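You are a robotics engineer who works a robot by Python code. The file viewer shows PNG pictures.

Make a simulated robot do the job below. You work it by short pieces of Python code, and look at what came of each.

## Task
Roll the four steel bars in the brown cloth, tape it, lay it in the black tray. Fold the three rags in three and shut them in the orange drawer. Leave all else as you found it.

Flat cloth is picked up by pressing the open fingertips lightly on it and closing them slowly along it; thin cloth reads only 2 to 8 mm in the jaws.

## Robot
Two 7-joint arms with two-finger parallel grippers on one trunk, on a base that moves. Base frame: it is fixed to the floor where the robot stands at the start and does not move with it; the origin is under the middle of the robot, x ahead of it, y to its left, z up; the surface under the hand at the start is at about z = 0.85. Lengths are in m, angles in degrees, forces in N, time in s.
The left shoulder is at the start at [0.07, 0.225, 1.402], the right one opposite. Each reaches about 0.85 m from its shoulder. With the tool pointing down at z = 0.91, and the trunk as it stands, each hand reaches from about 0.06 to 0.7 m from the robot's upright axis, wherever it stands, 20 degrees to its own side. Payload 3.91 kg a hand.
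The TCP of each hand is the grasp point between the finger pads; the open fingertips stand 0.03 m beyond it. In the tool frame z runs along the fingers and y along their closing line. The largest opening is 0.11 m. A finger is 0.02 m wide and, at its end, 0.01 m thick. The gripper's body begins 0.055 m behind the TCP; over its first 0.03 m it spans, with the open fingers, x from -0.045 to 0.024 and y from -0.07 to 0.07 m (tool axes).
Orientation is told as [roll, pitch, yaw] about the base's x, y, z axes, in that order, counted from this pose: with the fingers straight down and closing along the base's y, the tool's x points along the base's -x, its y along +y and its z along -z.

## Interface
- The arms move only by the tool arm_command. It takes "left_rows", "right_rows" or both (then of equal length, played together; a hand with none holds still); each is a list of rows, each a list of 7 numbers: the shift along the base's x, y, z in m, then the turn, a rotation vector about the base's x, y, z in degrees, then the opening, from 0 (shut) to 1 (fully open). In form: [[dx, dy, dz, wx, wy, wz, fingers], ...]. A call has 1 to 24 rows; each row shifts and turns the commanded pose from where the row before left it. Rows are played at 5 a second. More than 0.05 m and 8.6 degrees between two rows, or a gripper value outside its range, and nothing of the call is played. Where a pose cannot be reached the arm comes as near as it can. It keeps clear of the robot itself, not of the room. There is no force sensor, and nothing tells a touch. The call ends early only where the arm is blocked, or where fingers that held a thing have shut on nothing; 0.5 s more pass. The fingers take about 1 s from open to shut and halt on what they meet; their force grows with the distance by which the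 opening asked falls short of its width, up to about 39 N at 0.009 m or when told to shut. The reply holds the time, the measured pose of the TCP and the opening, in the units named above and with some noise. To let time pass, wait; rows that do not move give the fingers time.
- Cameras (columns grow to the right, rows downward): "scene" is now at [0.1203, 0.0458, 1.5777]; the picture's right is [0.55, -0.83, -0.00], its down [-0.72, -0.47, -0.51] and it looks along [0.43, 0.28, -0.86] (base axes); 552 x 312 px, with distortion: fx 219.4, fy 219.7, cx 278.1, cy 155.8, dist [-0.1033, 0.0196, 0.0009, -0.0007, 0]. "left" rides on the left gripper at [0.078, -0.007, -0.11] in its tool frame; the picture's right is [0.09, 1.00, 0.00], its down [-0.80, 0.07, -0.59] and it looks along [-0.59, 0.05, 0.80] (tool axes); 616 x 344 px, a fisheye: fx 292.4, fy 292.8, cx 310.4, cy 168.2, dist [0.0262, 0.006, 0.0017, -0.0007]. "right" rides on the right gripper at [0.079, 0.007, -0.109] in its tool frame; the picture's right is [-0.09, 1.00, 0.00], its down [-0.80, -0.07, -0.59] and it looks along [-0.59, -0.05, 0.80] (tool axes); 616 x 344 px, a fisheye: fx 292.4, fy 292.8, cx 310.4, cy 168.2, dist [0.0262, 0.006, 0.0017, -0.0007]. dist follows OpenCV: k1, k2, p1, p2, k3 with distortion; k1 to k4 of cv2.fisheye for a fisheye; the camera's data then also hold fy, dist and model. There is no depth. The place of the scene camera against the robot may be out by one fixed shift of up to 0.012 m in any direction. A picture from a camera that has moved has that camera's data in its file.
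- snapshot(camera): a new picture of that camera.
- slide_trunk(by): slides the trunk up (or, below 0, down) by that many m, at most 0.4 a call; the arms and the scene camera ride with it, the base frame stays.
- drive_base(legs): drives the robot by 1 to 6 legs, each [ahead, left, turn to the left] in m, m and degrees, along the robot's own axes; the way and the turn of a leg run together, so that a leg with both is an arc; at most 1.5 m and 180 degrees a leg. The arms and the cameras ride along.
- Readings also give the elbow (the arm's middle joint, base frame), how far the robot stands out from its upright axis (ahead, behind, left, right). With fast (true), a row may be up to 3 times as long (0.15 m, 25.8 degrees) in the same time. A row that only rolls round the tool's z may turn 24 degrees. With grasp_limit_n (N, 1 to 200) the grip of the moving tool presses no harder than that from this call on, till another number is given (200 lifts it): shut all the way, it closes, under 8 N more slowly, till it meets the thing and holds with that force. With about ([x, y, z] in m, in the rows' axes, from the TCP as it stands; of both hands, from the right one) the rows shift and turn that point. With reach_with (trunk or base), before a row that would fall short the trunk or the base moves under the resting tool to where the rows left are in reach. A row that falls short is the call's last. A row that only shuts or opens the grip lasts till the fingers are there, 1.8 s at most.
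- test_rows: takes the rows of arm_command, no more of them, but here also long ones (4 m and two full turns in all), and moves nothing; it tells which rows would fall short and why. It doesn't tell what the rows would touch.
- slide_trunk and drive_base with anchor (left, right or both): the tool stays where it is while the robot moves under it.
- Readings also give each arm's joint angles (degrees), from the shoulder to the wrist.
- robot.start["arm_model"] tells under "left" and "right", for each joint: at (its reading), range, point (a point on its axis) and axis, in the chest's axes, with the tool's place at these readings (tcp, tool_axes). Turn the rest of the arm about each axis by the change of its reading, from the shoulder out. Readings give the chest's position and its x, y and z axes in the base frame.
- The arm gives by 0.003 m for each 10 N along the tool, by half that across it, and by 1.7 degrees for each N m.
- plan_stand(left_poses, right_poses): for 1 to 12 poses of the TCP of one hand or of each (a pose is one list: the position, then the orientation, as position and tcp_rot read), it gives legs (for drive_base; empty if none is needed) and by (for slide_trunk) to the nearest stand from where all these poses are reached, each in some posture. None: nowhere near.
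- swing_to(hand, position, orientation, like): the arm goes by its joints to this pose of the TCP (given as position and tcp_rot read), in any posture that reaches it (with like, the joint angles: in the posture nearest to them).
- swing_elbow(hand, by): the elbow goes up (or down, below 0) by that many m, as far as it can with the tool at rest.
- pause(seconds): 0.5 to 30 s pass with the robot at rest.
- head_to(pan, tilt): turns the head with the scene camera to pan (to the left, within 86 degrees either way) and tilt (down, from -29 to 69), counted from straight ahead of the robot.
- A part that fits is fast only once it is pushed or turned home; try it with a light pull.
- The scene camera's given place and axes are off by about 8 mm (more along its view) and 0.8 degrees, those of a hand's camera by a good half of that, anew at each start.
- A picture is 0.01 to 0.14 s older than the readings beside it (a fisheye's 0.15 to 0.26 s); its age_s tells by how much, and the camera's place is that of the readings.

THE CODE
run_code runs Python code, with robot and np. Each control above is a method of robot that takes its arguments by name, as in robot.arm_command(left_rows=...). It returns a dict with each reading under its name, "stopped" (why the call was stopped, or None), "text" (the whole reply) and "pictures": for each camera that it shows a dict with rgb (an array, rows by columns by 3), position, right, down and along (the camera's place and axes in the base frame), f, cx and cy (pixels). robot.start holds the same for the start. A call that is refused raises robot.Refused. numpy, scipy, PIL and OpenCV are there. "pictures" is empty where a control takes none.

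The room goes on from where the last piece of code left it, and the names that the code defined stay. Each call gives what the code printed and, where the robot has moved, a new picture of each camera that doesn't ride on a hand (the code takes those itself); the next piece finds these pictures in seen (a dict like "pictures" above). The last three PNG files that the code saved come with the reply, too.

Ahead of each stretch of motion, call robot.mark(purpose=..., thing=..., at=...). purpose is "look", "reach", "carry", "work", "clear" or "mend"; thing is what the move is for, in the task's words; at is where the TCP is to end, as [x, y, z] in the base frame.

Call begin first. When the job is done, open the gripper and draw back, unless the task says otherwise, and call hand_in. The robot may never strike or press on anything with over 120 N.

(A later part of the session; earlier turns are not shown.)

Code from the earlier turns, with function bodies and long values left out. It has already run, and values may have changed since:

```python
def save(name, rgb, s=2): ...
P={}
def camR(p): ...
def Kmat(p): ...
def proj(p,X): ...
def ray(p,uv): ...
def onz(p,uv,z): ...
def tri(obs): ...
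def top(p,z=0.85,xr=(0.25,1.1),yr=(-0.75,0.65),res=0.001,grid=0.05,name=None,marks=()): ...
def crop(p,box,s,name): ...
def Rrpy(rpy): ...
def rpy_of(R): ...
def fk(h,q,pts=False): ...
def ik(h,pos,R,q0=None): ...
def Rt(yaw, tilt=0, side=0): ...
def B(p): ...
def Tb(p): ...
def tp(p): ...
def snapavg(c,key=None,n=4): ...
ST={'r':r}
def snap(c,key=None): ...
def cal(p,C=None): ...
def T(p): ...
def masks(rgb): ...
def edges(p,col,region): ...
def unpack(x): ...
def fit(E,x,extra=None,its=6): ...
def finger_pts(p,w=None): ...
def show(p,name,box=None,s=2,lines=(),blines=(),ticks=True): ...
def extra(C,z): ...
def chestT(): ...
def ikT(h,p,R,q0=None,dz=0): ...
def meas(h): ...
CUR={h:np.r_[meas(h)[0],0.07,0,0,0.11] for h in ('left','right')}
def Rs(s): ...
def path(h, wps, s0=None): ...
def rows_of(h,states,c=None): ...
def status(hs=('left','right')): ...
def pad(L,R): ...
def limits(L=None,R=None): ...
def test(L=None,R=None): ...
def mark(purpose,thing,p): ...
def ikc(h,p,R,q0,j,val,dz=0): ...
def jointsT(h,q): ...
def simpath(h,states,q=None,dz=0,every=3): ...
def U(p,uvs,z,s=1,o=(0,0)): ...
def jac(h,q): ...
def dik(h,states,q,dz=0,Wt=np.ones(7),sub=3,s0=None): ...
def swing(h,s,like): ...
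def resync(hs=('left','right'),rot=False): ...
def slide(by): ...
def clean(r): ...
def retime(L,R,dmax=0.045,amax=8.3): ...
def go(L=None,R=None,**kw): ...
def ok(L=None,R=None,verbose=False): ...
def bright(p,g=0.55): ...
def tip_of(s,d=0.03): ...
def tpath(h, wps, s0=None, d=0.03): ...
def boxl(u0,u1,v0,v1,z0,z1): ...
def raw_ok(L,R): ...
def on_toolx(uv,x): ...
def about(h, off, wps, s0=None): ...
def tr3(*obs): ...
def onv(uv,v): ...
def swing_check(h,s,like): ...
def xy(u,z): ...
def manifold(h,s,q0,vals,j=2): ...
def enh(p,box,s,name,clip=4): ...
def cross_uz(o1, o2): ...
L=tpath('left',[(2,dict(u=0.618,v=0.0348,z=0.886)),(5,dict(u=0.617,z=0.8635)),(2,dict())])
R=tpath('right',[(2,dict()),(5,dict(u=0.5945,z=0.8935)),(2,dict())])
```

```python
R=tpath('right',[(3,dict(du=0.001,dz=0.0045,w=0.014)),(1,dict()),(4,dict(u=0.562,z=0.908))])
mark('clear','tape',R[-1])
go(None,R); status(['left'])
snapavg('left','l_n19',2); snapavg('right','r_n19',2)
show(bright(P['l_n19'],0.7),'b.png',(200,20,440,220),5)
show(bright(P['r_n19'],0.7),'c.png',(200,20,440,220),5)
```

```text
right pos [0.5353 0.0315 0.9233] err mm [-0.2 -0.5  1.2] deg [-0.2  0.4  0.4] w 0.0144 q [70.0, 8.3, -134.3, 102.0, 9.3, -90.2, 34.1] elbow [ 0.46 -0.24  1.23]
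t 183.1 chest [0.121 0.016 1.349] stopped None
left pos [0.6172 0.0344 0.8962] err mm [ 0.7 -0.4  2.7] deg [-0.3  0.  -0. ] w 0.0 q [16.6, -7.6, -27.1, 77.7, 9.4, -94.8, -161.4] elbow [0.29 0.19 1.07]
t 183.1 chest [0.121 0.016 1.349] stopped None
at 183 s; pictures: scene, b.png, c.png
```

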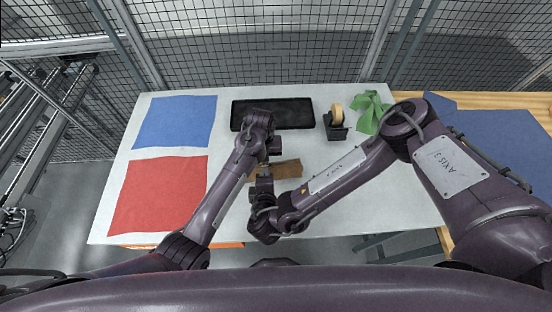

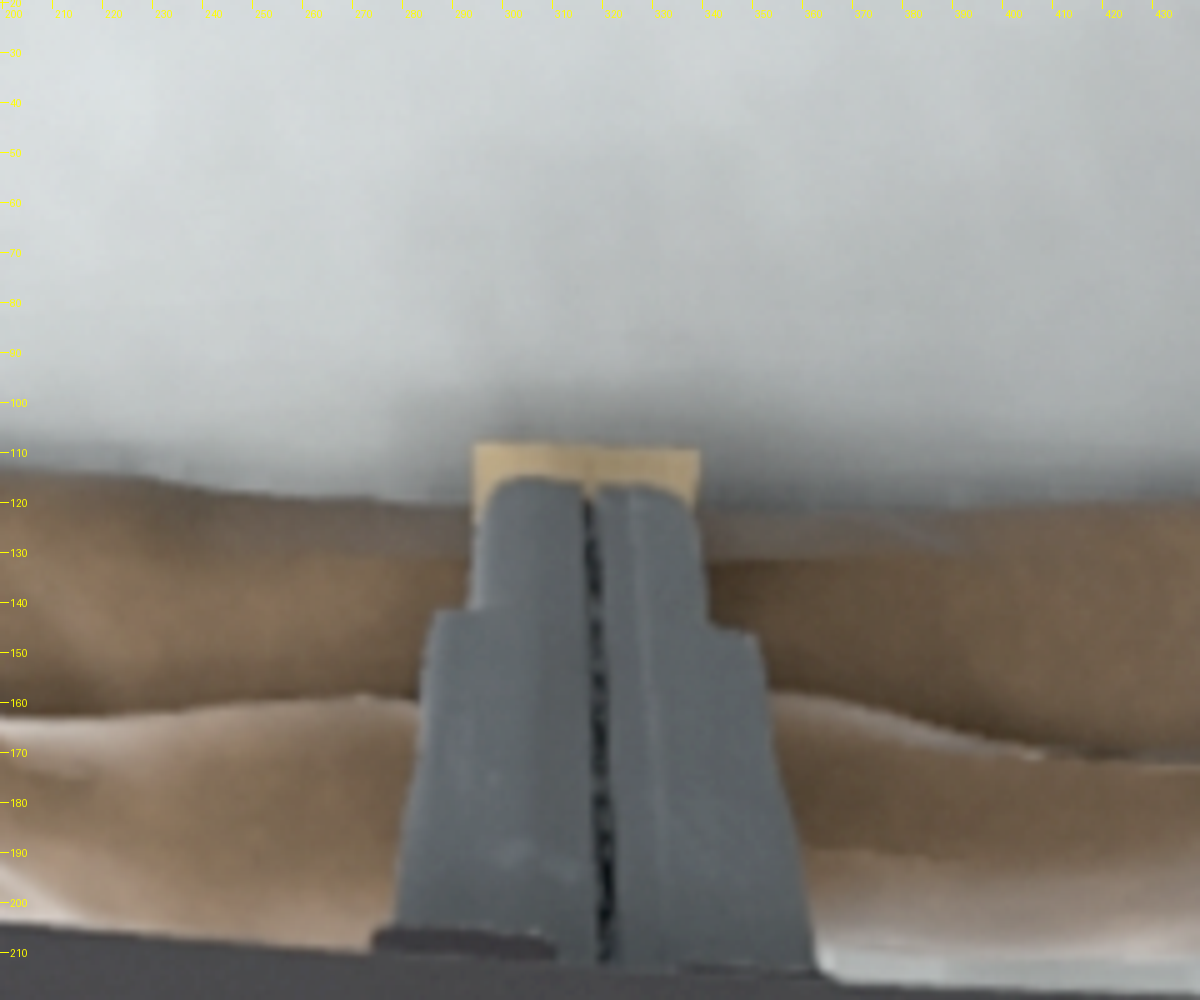

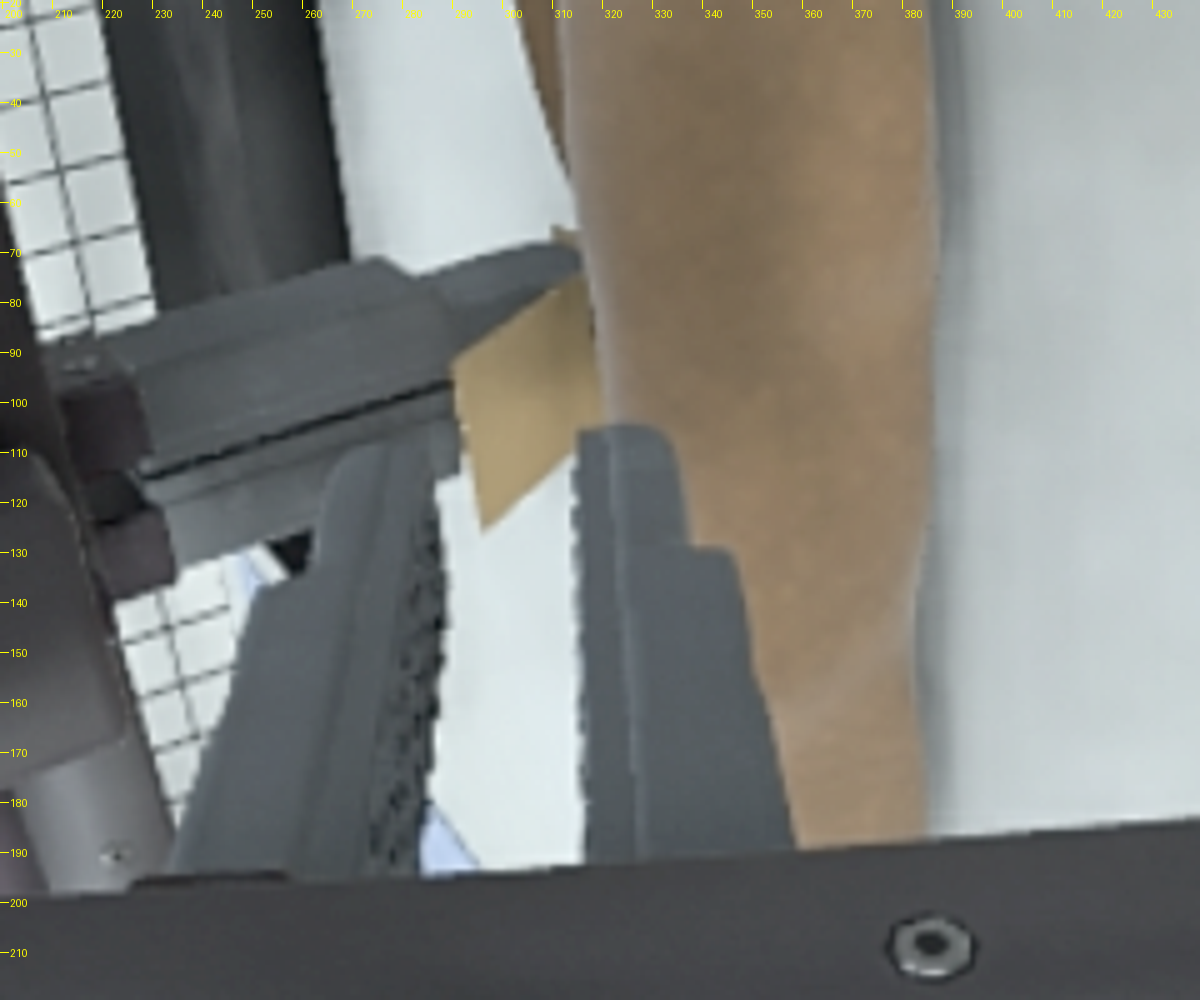

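```python
def onv2(key,uv,v):
    q=T(P[key]); r=ray(q,uv)[0]; return (q['position']+r*(v-q['position'][1])/r[1]).round(4)
for dv in (-0.002,0,0.002):
    a=onv2('r_n19',(290,92.5),0.0215+dv); b=onv2('r_n19',(296.5,126),0.0455+dv); print(a,b,np.linalg.norm(a-b))
print(U(P['r_n19'],[(316,70),(322,104)],0.882),U(P['l_n19'],[(294,108),(339.5,109.5),(280,159),(355,158)],0.867))
```

```text
[0.5793 0.0195 0.9059] [0.5815 0.0435 0.9034] 0.024229940156756478
[0.584  0.0215 0.9039] [0.585  0.0455 0.9019] 0.0241039415863879
[0.5888 0.0235 0.9019] [0.5885 0.0475 0.9004] 0.024048700588597302
[[0.58990669 0.01365237 0.882     ]
 [0.58528498 0.03581846 0.882     ]] [[0.63033558 0.0478106  0.867     ]
 [0.63162943 0.02409036 0.867     ]
 [0.59768483 0.05406113 0.867     ]
 [0.60222374 0.01083445 0.867     ]]
at 183 s; pictures: none, as the robot has not moved
```

```python
R=tpath('right',[(3,dict(u=0.572,v=0.034,z=0.920,w=0.0)),(3,dict(u=0.596,z=0.916)),(3,dict(u=0.592,z=0.899)),(3,dict(u=0.5875,z=0.8855)),(2,dict())])
print(ok(None,R))
mark('work','tape',R[-1])
go(None,R); status(['left'])
snapavg('left','l_n20',2); snapavg('right','r_n20',2)
show(bright(P['l_n20'],0.7),'b.png',(200,20,440,220),5)
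show(bright(P['r_n20'],0.7),'c.png',(200,20,440,220),5)
```

```text
True
right pos [0.5609 0.0341 0.9006] err mm [-0.1  0.1  1. ] deg [-0.2  0.4  0.4] w 0.0 q [68.0, 7.5, -134.0, 94.9, 9.5, -85.0, 33.7] elbow [ 0.46 -0.23  1.22]
t 186.2 chest [0.12  0.017 1.349] stopped None
left pos [0.6172 0.0345 0.8961] err mm [ 0.7 -0.3  2.6] deg [-0.3  0.  -0. ] w 0.0 q [16.7, -7.6, -27.1, 77.7, 9.4, -94.8, -161.4] elbow [0.29 0.19 1.07]
t 186.2 chest [0.12  0.017 1.349] stopped None
at 186 s; pictures: scene, b.png, c.png
```

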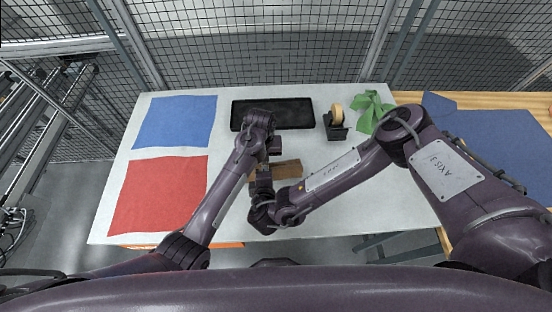

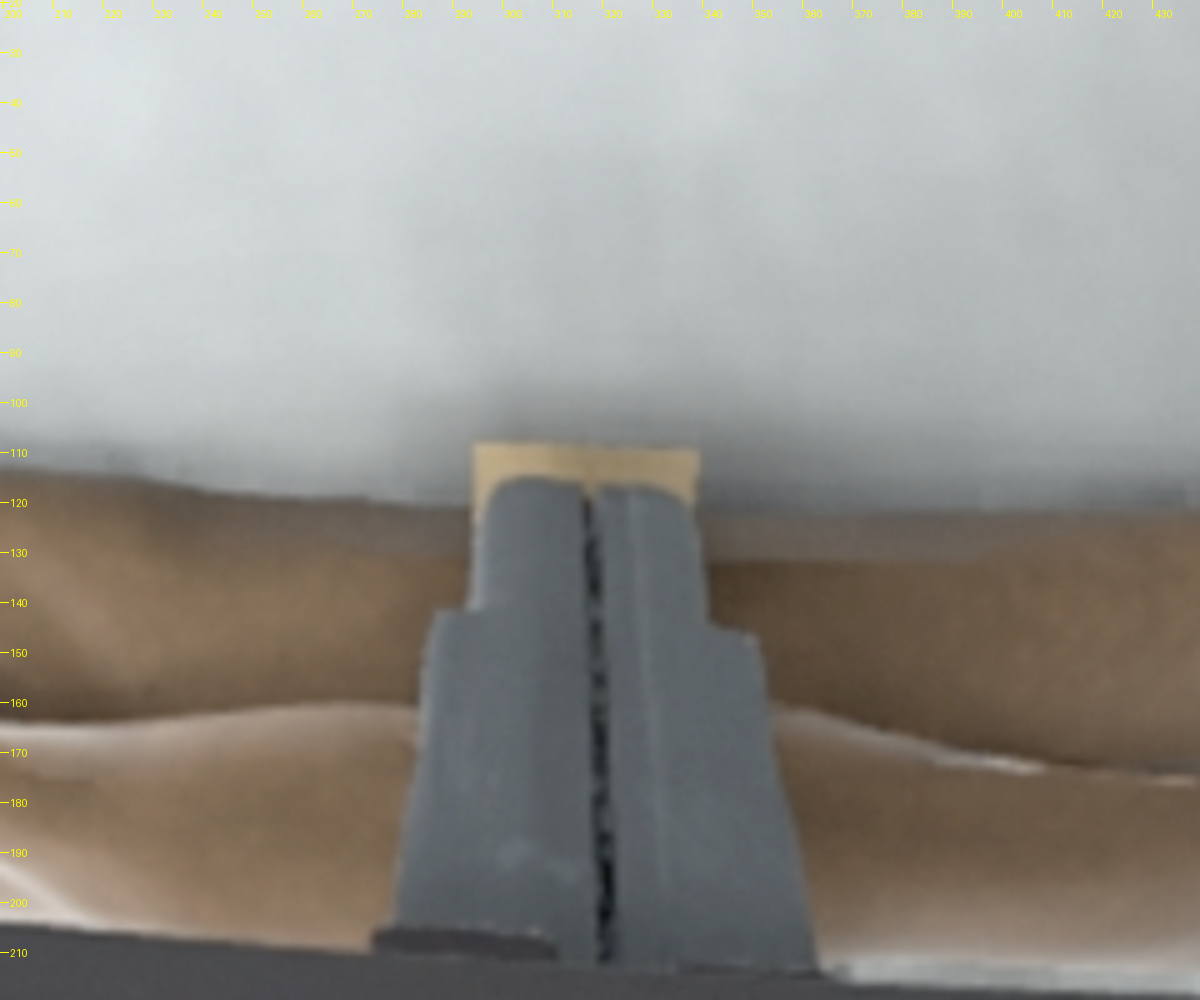

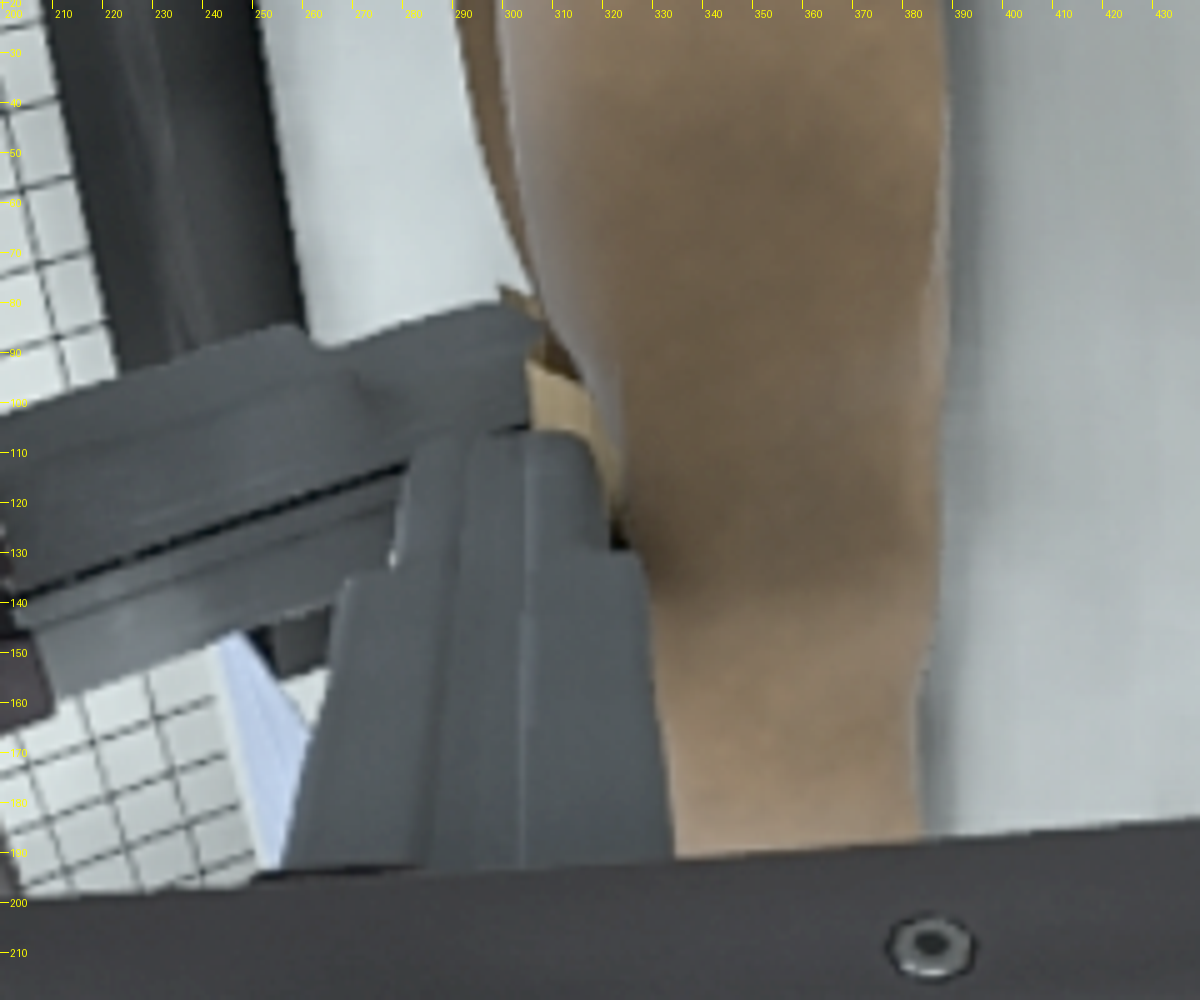

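```python
R=tpath('right',[(3,dict(u=0.586,z=0.8815)),(1,dict())])
go(None,R); status(['left'])
snapavg('left','l_n21',2); snapavg('right','r_n21',2)
show(bright(P['r_n21'],0.7),'c.png',(200,20,440,220),5)
```

```text
right pos [0.5607 0.0342 0.9001] err mm [1.2 0.2 4.5] deg [-0.1 -0.   0.2] w 0.0 q [67.9, 7.1, -134.4, 94.5, 9.8, -85.3, 34.1] elbow [ 0.46 -0.23  1.22]
t 187.2 chest [0.12  0.017 1.349] stopped None
left pos [0.6168 0.0346 0.8962] err mm [ 0.4 -0.2  2.7] deg [-0.3  0.  -0. ] w 0.0 q [16.7, -7.6, -27.1, 77.6, 9.4, -94.7, -161.4] elbow [0.29 0.19 1.07]
t 187.2 chest [0.12  0.017 1.349] stopped None
at 187 s; pictures: scene, c.png
```

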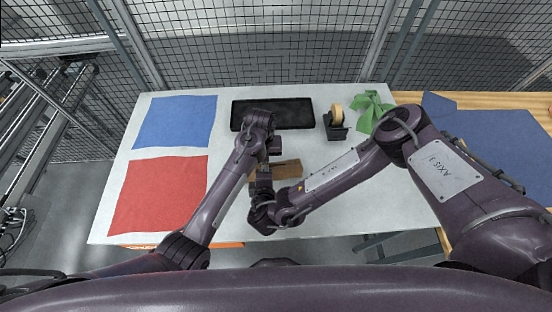

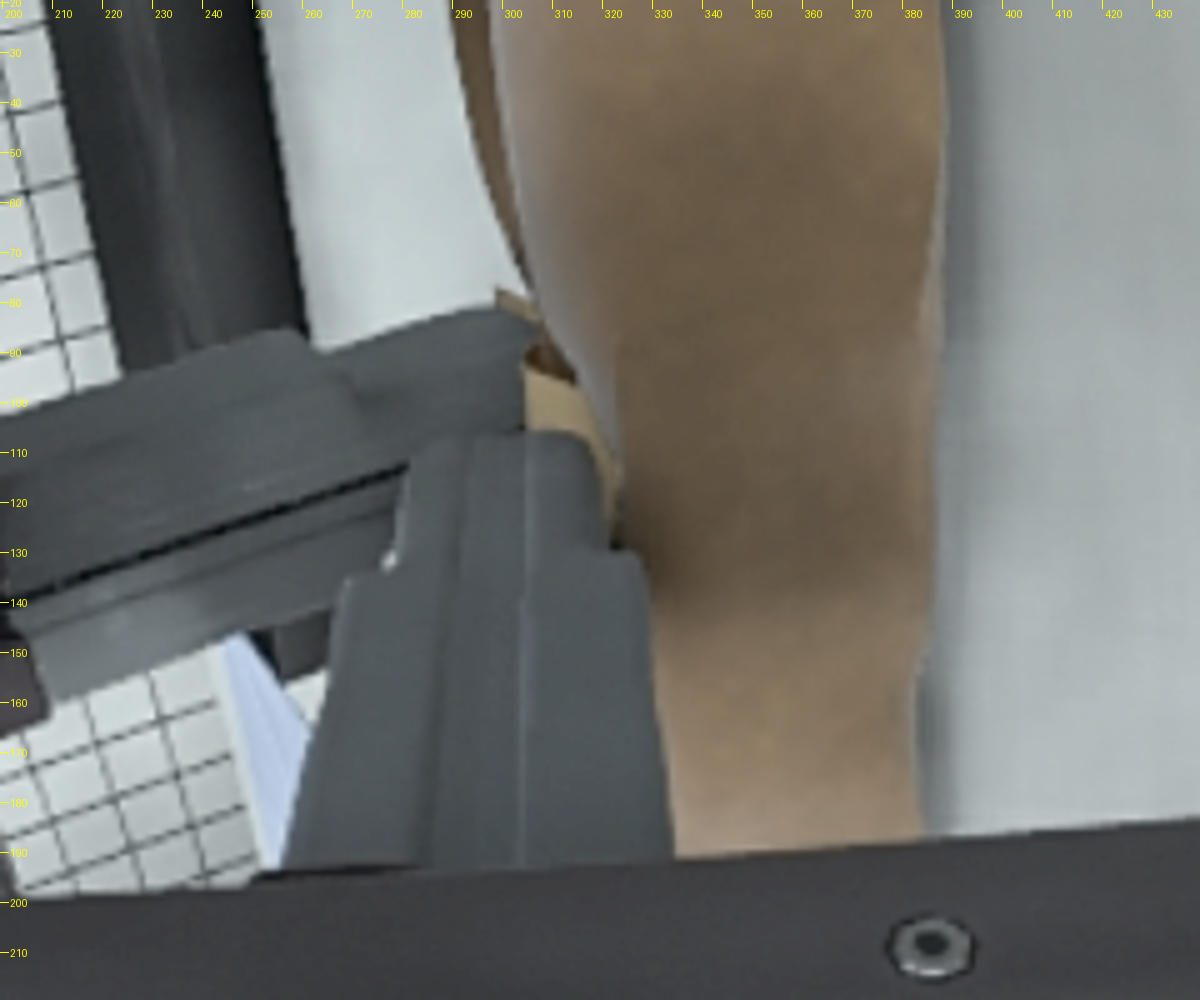

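```python
L=tpath('left',[(2,dict(u=0.619,z=0.8695)),(2,dict(u=0.628,z=0.868)),(3,dict(u=0.6275,z=0.852)),(2,dict(u=0.622)),(1,dict())])
R=tpath('right',[(2,dict(dz=0.001))])
print(ok(L,R))
mark('work','tape',L[-1])
go(L,R)
snapavg('left','l_n22',2); snapavg('right','r_n22',2)
show(bright(P['l_n22'],0.7),'b.png',(200,20,440,220),5)
show(bright(P['r_n22'],0.7),'c.png',(200,20,440,220),5)
```

```text
left hand would fall short: row 3, 4, 5, 6 (row 3: the arm would meet the robot's body; short by 0.005 m and 0.0 degrees; another posture of the arm reaches the last pose
Traceback (most recent call last):
  File "code125", line 5, in <module>
    go(L,R)
    ~~^^^^^
  File "code31", line 14, in go
    return _go(L,R,**kw)
  File "code26", line 13, in go
    if 'every row' not in t['text']: raise RuntimeError(t['text'])
                                     ^^^^^^^^^^^^^^^^^^^^^^^^^^^^^
RuntimeError: left hand would fall short: row 3, 4, 5, 6 (row 3: the arm would meet the robot's body; short by 0.005 m and 0.0 degrees; another posture of the arm reaches the last pose; with reach_with the robot looks for a place from which the rows are in reach)
at 187 s; pictures: scene
```

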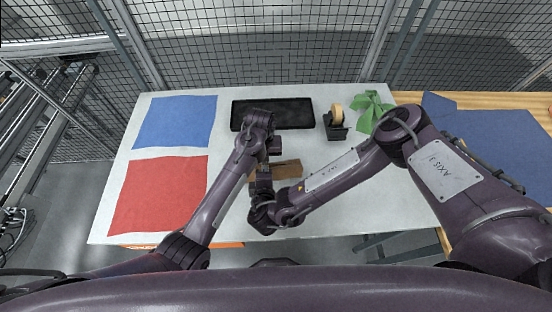

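```python
for tl,sd in [(3,0),(4,0),(3,3),(5,0),(4,4),(6,4)]:
    L=tpath('left',[(2,dict(u=0.619,z=0.8705,tilt=tl,side=sd)),(2,dict(u=0.6285,z=0.8685)),(3,dict(u=0.6285,z=0.8525)),(2,dict(u=0.623)),(1,dict())])
    r=ok(L,R); print(tl,sd,r)
    if r is True: break
if r is True:
    go(L,R)
    snapavg('left','l_n22',2); snapavg('right','r_n22',2)
    show(bright(P['l_n22'],0.7),'b.png',(200,20,440,220),5)
    show(bright(P['r_n22'],0.7),'c.png',(200,20,440,220),5)
```

```text
3 0 True
left pos [0.622  0.0347 0.8836] err mm [ 0.6 -0.1  1.1] deg [-0.4  0.2 -0.1] w 0.0 q [16.4, -7.2, -27.2, 76.2, 8.5, -91.1, -160.5] elbow [0.29 0.2  1.07]
right pos [0.5604 0.034  0.9002] err mm [0.9 0.  3.6] deg [-0.1  0.1  0.3] w 0.0 q [68.0, 7.2, -134.4, 94.7, 9.8, -85.3, 34.0] elbow [ 0.46 -0.23  1.22]
t 189.4 chest [0.12  0.017 1.349] stopped None
at 189 s; pictures: scene, b.png, c.png
```

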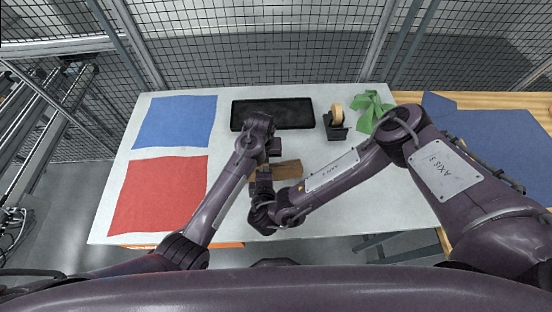

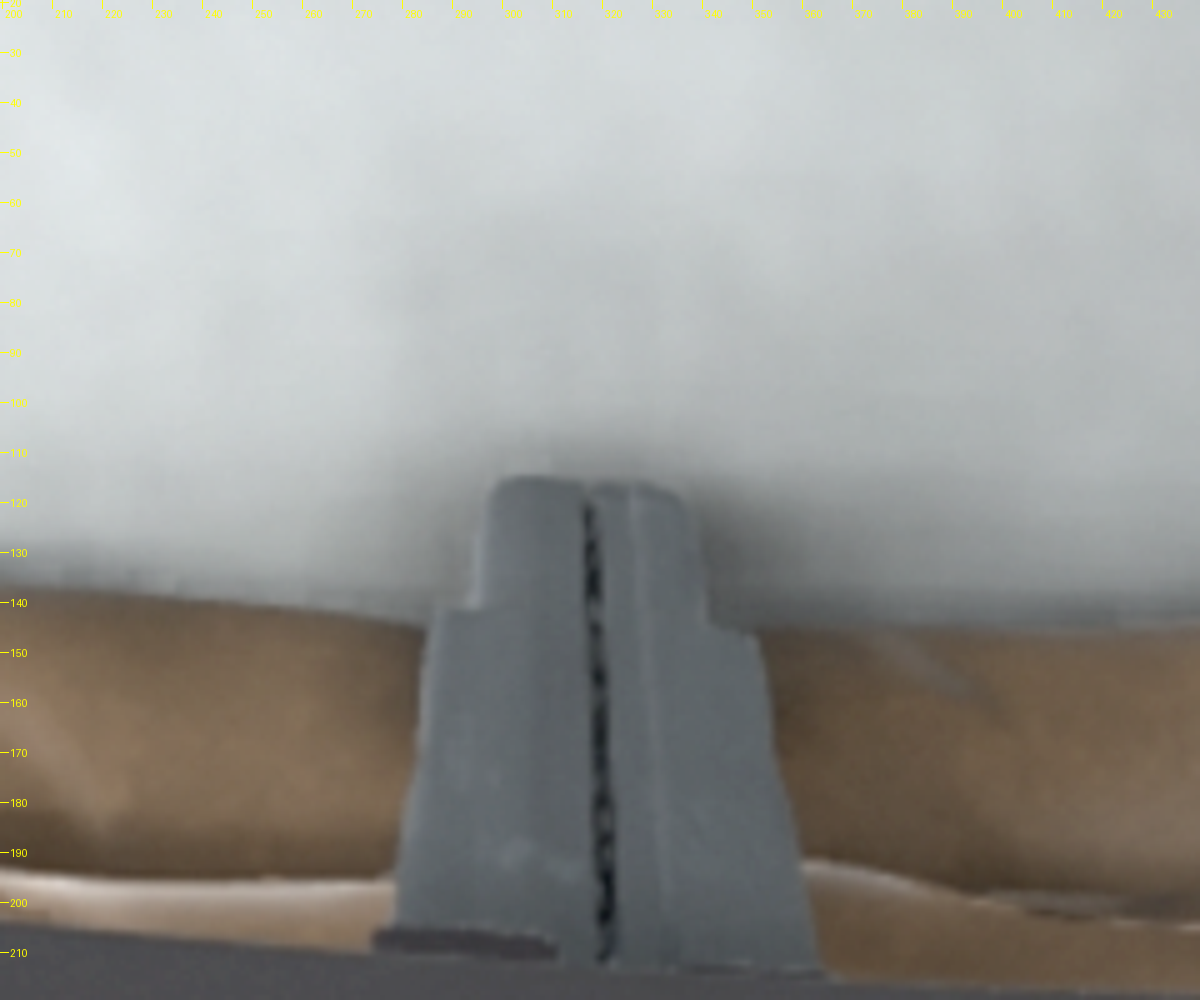

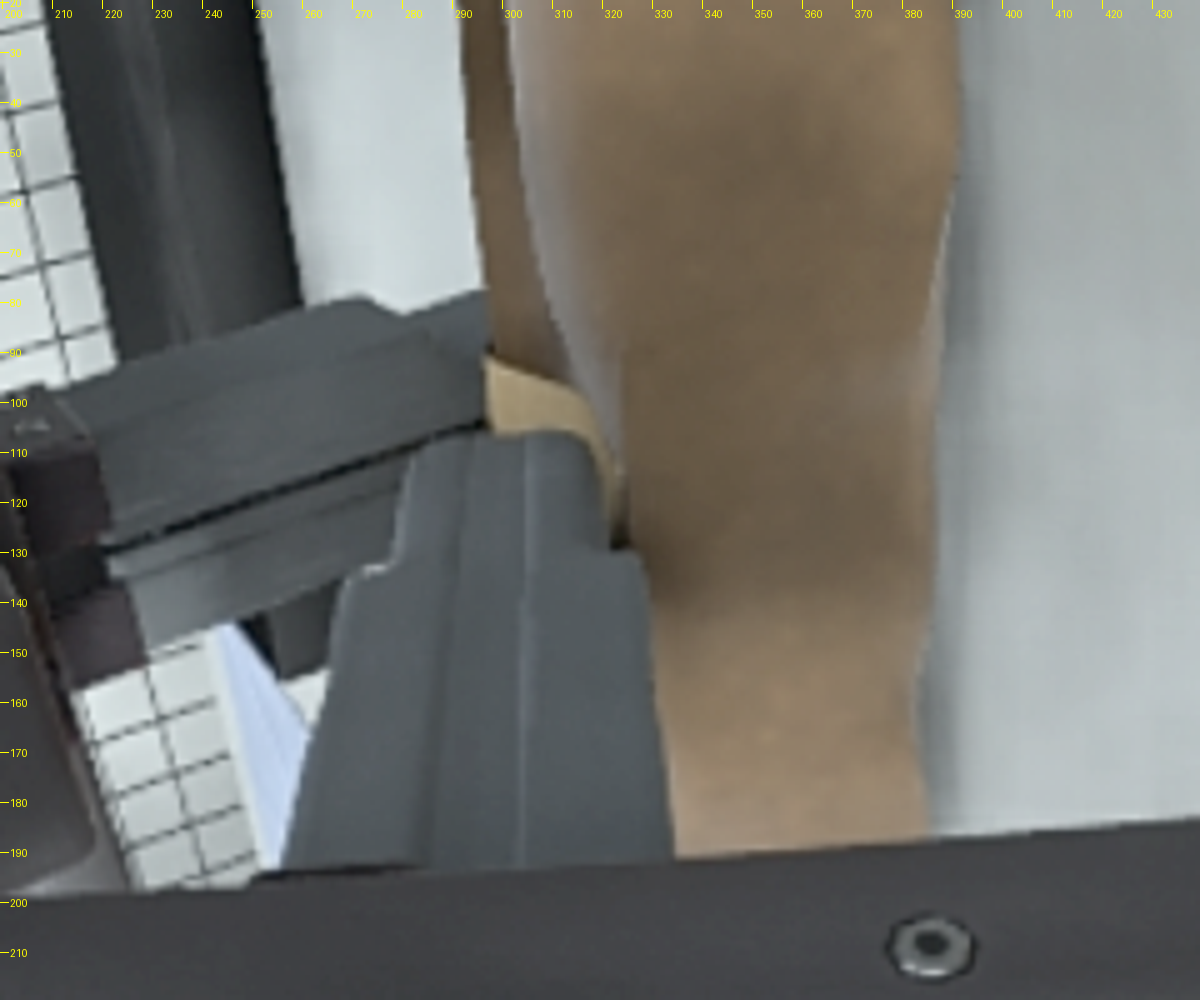

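```python
L=tpath('left',[(2,dict(u=0.630,z=0.858)),(4,dict(u=0.618,z=0.897,yaw=-160,w=0.05))])
R=tpath('right',[(2,dict(u=0.582,z=0.897)),(4,dict(u=0.548,v=-0.02,z=0.925,tilt=59,w=0.008))])
print(ok(L,R))
mark('clear','tape',R[-1])
go(L,R)
snapavg('left','l_n23',3); snapavg('right','r_n23',3)
show(bright(P['l_n23'],0.7),'b.png',(200,20,440,220),5)
show(bright(P['r_n23'],0.7),'c.png',(200,20,440,220),5)
```

```text
True
left pos [0.6169 0.0347 0.9272] err mm [ 0.5 -0.1  0.2] deg [-0.2 -0.  -0.1] w 0.0496 q [17.1, -5.7, -30.9, 83.3, 17.2, -98.3, -145.8] elbow [0.29 0.2  1.07]
right pos [ 0.5226 -0.0209  0.9409] err mm [ 0.4 -0.9  0.4] deg [0.1 0.2 0.5] w 0.0081 q [76.9, 15.9, -139.4, 113.4, 10.6, -89.3, 36.1] elbow [ 0.47 -0.28  1.27]
t 191.1 chest [0.121 0.017 1.349] stopped None
at 191 s; pictures: scene, b.png, c.png
```

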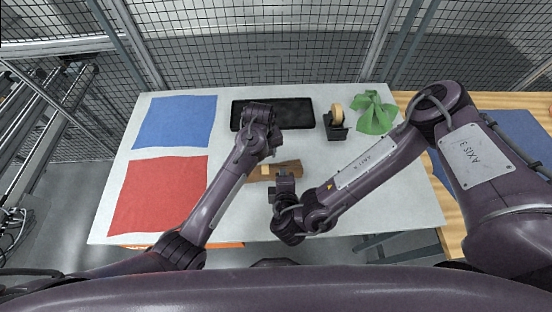

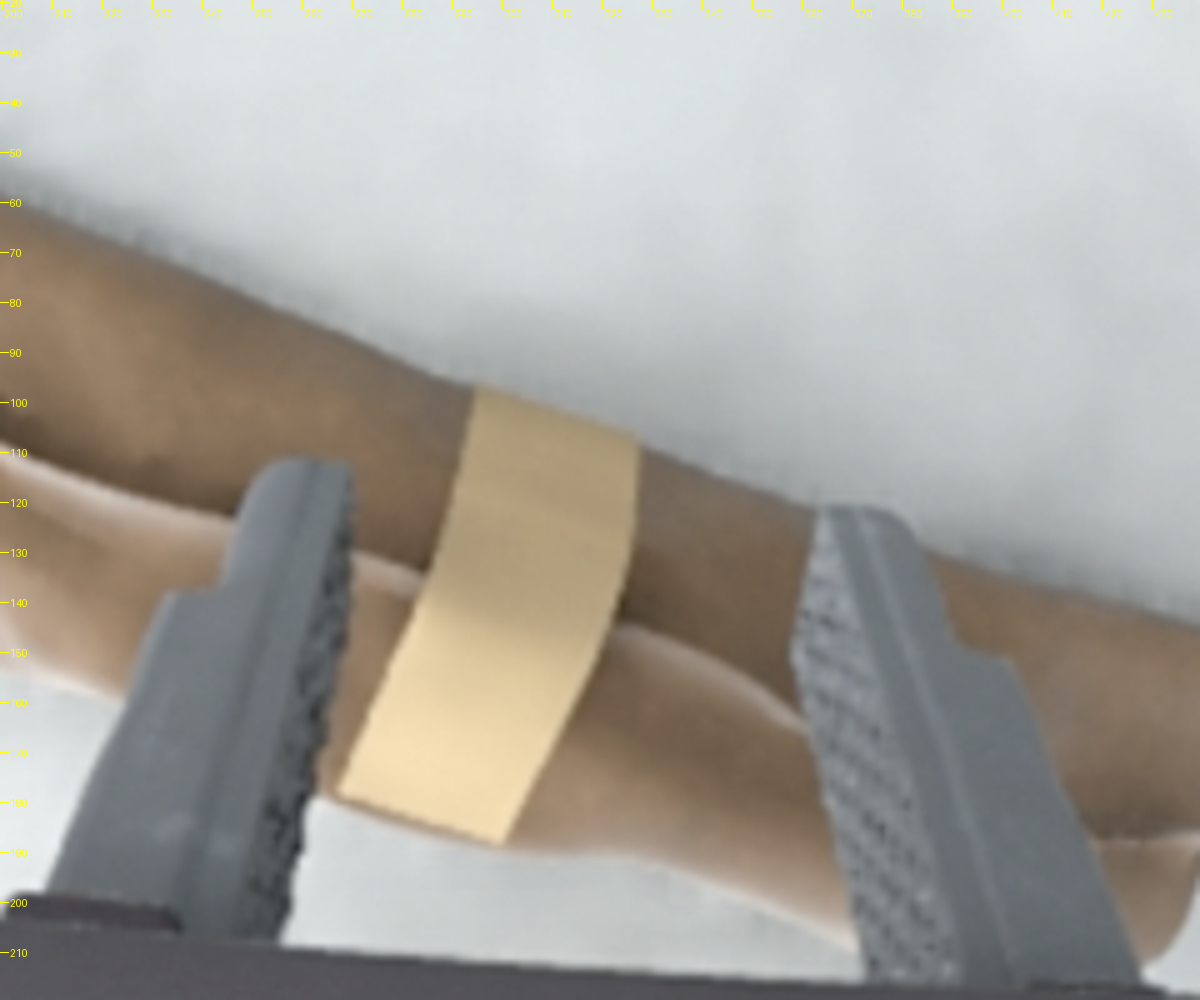

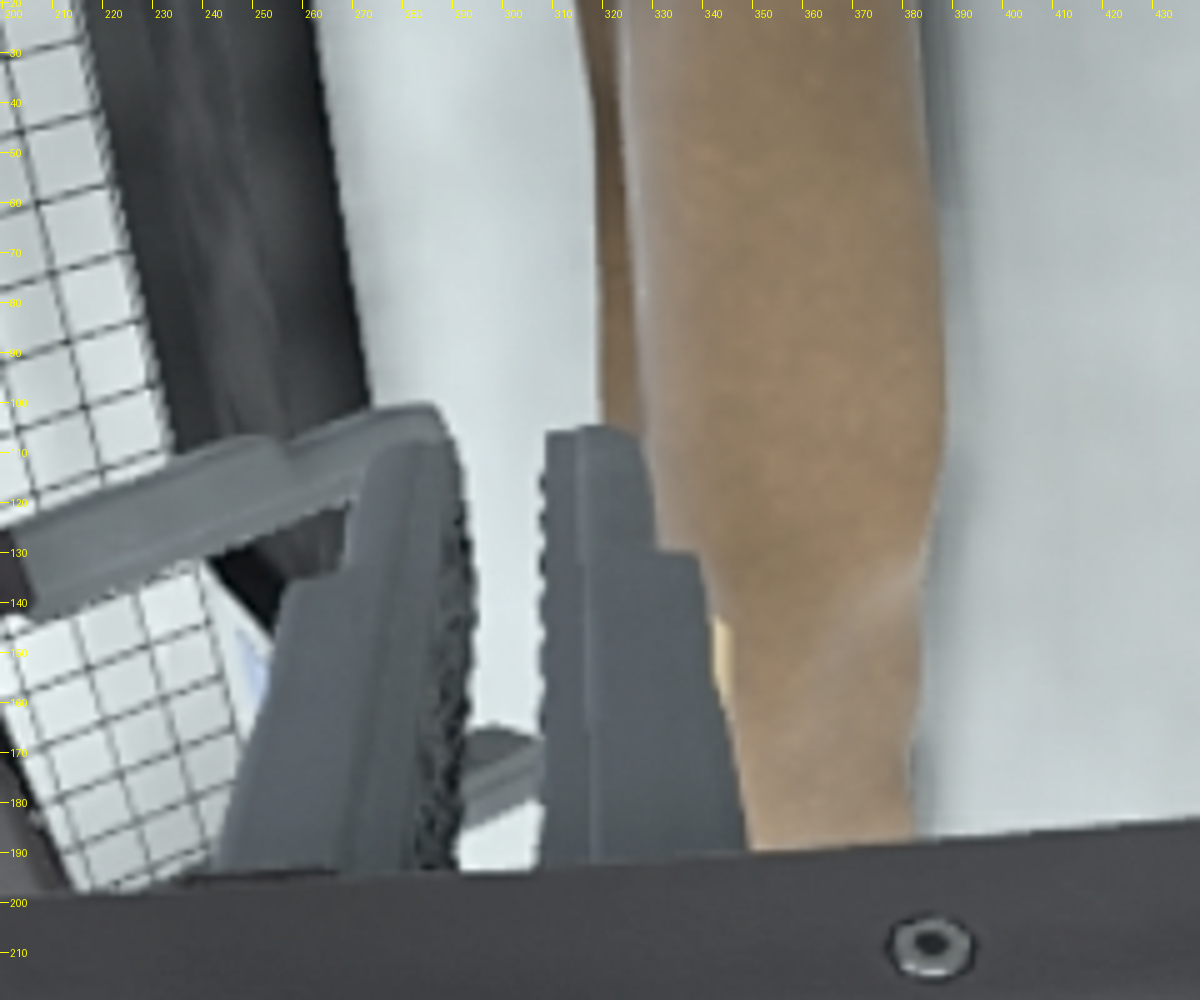

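```python
L=tpath('left',[(9,dict(u=0.589,v=0.028,z=0.895,yaw=-90,tilt=1,w=0.078))])
R=tpath('right',[(5,dict(u=0.57,v=-0.12,z=0.968,tilt=47,w=0.02))])
print(ok(L,R))
mark('reach','the roll',(0.589,0.028,0.882))
go(L,R)
snapavg('left','l_n24',4); snapavg('scene','s_n24',4)
enh(P['l_n24'],(220,0,400,220),5,'a.png',clip=2.5)
top(T(bright(P['l_n24'],0.7)),z=0.862,name='b.png',xr=(0.53,0.66),yr=(-0.13,0.18),res=0.00025,grid=0.02)
top(T(bright(P['l_n23'],0.7)),z=0.862,name='c.png',xr=(0.53,0.66),yr=(-0.13,0.18),res=0.00025,grid=0.02)
```

```text
True
left pos [0.5883 0.0271 0.9257] err mm [-0.1 -0.9  0.7] deg [ 0.2 -0.2 -0. ] w 0.0777 q [19.4, -3.3, -42.7, 82.6, 49.8, -102.7, -97.3] elbow [0.3  0.21 1.07]
right pos [ 0.5478 -0.1202  0.9897] err mm [-0.3 -0.2  1.2] deg [0.2 0.5 0.5] w 0.02 q [69.3, 54.7, -113.5, 128.1, -8.6, -69.8, 21.2] elbow [ 0.36 -0.44  1.28]
t 193.9 chest [0.121 0.015 1.35 ] stopped None
at 194 s; pictures: scene, a.png, b.png, c.png
```

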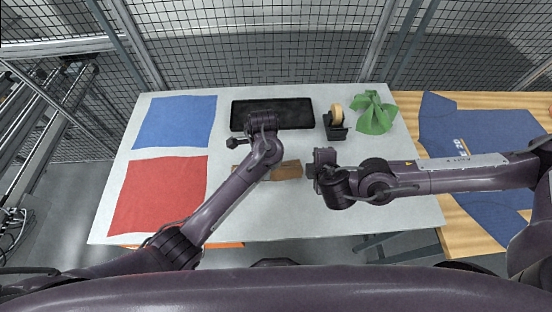

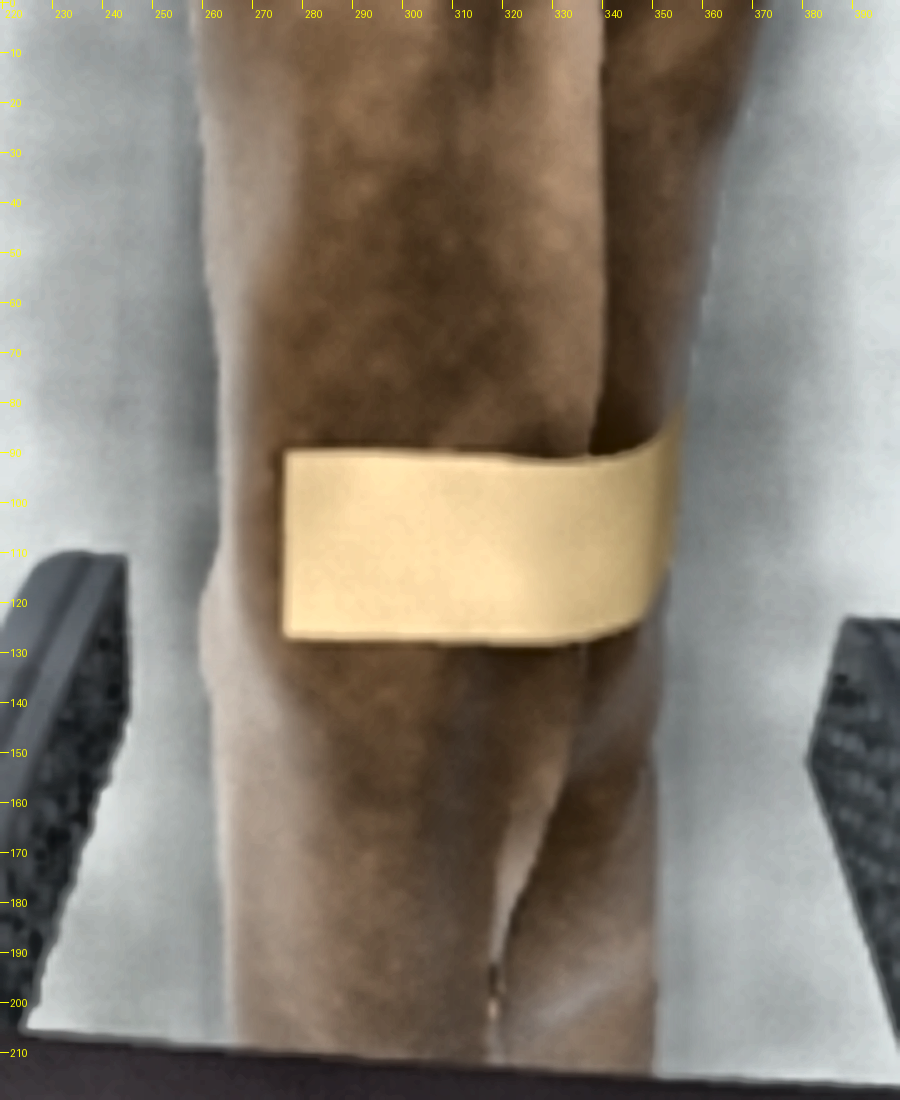

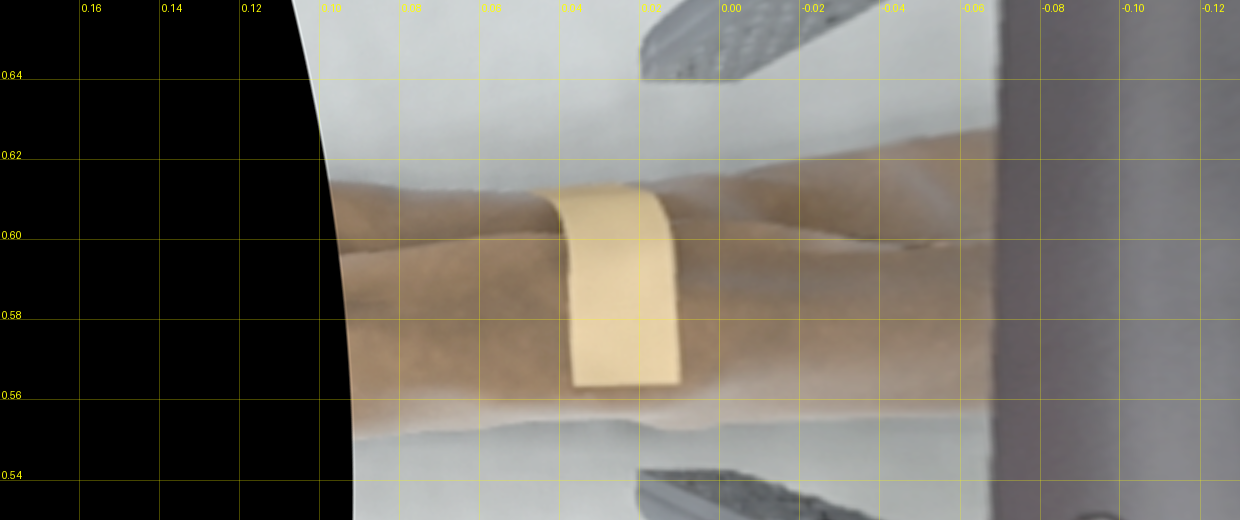

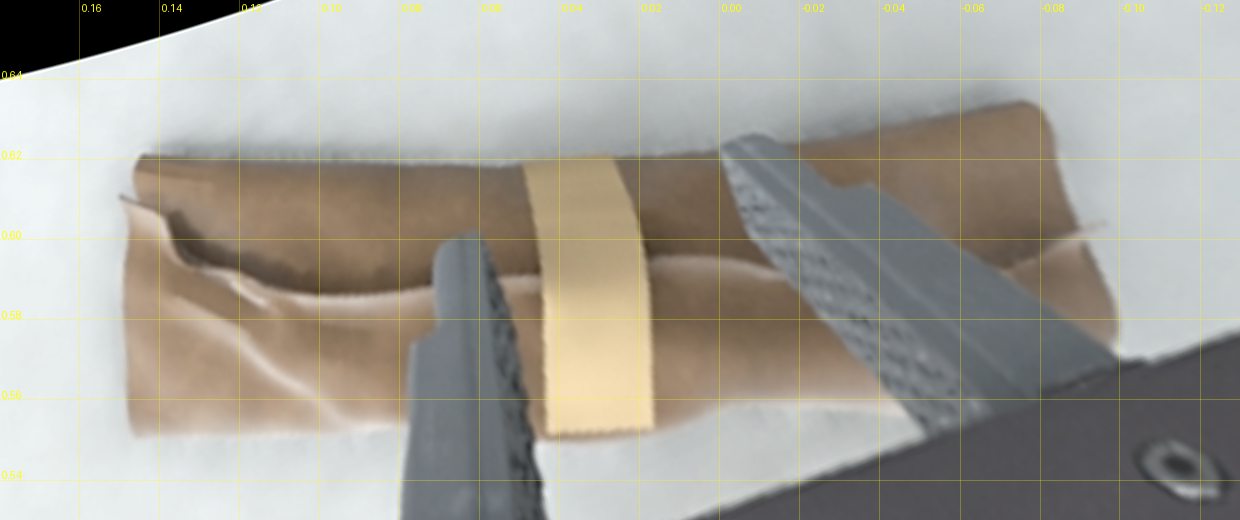

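```python
mark('clear','tape',CUR['right'])
r=robot.swing_elbow(hand='right',by=-0.2); ST['r']=r; print(clean(r)); status()
mark('reach','the roll',(0.585,0.030,0.882))
L=tpath('left',[(2,dict(u=0.585,v=0.030,z=0.878,tilt=0.5)),(3,dict(z=0.8515)),(4,dict(w=0.040)),(1,dict(w=0.0))])
R=path('right',[(10,dict(u=0.50,v=-0.26,z=1.03,yaw=40,tilt=25,w=0.03))])
print(ok(L,R))
```

```text
[]
left pos [0.5884 0.0275 0.9257] err mm [-0.1 -0.5  0.7] deg [ 0.2 -0.2 -0. ] w 0.0777 q [19.6, -3.4, -42.6, 82.4, 49.7, -102.8, -97.3] elbow [0.3  0.21 1.07]
right pos [ 0.5476 -0.1211  0.9887] err mm [-0.4 -1.1  0.2] deg [0.1 0.5 0.5] w 0.02 q [-14.5, 25.1, -38.4, 126.5, 43.7, -56.7, -89.1] elbow [ 0.13 -0.32  1.08]
t 196.7 chest [0.119 0.016 1.349] stopped None
True
at 197 s; pictures: scene
```

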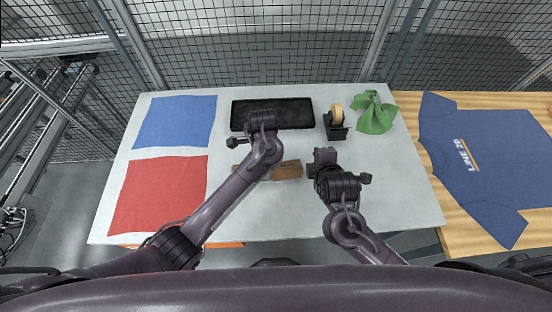

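```python
go(L,R)
snapavg('left','l_n25',3)
show(bright(P['l_n25'],0.7),'b.png',(200,0,440,220),5)
```

```text
left pos [0.5844 0.0299 0.8826] err mm [-0.3 -0.1  1.1] deg [-0.  -0.3 -0.1] w 0.0444 q [15.4, -7.1, -37.3, 77.3, 47.3, -94.5, -99.6] elbow [0.28 0.19 1.07]
right pos [ 0.4991 -0.2602  1.0312] err mm [-0.9 -0.2  1.2] deg [ 0.3 -0.   0.2] w 0.03 q [-20.7, -5.6, 6.2, 138.3, 22.3, -92.3, -70.6] elbow [ 0.1  -0.18  1.06]
t 199.3 chest [0.119 0.016 1.349] stopped None
at 199 s; pictures: scene, b.png
```

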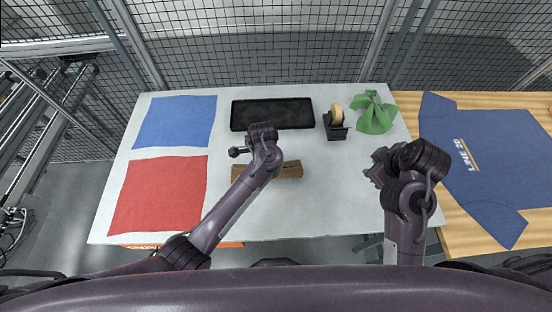

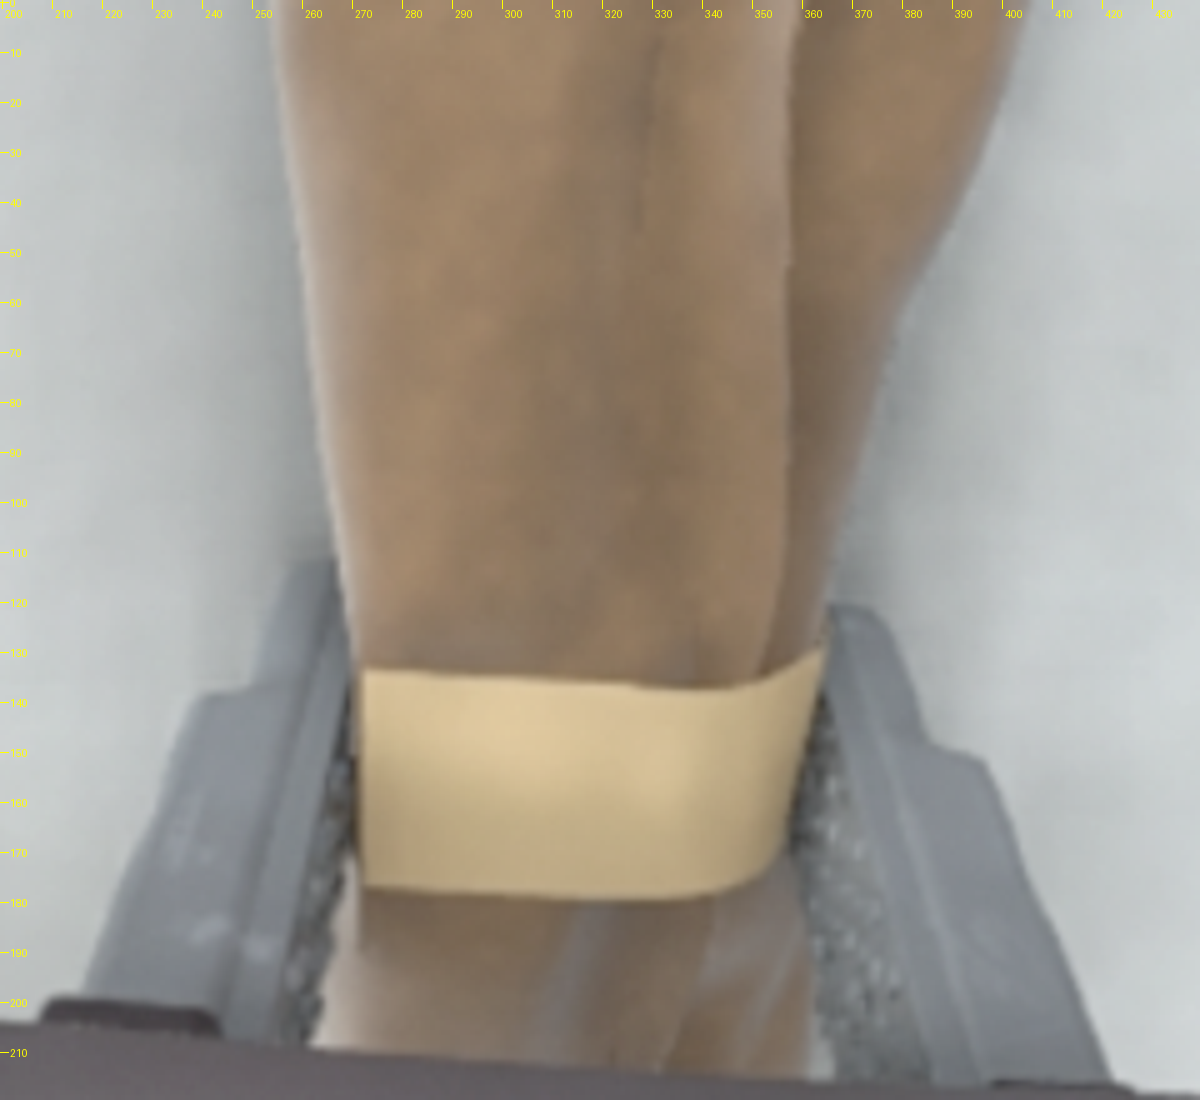

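```python
mark('carry','the roll',(0.83,0.0,0.887))
L=path('left',[(2,dict(dz=0.006)),(3,dict(u=0.589,z=0.907,tilt=2))])
go(L,None)
snapavg('left','l_n26',2); snapavg('scene','s_n26',3)
show(bright(P['l_n26'],0.7),'b.png',(200,0,440,220),4)
show(bright(P['s_n26'],0.7),'a.png',(210,90,330,200),8)
top(T(bright(P['l_n0'] if 'l_n0' in P else P['left_n0'],0.5)),z=0.875,name='c.png',xr=(0.72,0.96),yr=(-0.2,0.2),res=0.0004,grid=0.02)
```

```text
left pos [0.5889 0.0294 0.9077] err mm [-0.1 -0.6  0.7] deg [-0.1  0.1 -0. ] w 0.044 q [17.1, -4.7, -40.2, 81.2, 47.8, -98.4, -97.6] elbow [0.29 0.21 1.07]
t 200.9 chest [0.12  0.016 1.349] stopped None
at 202 s; pictures: scene, b.png, a.png, c.png
```

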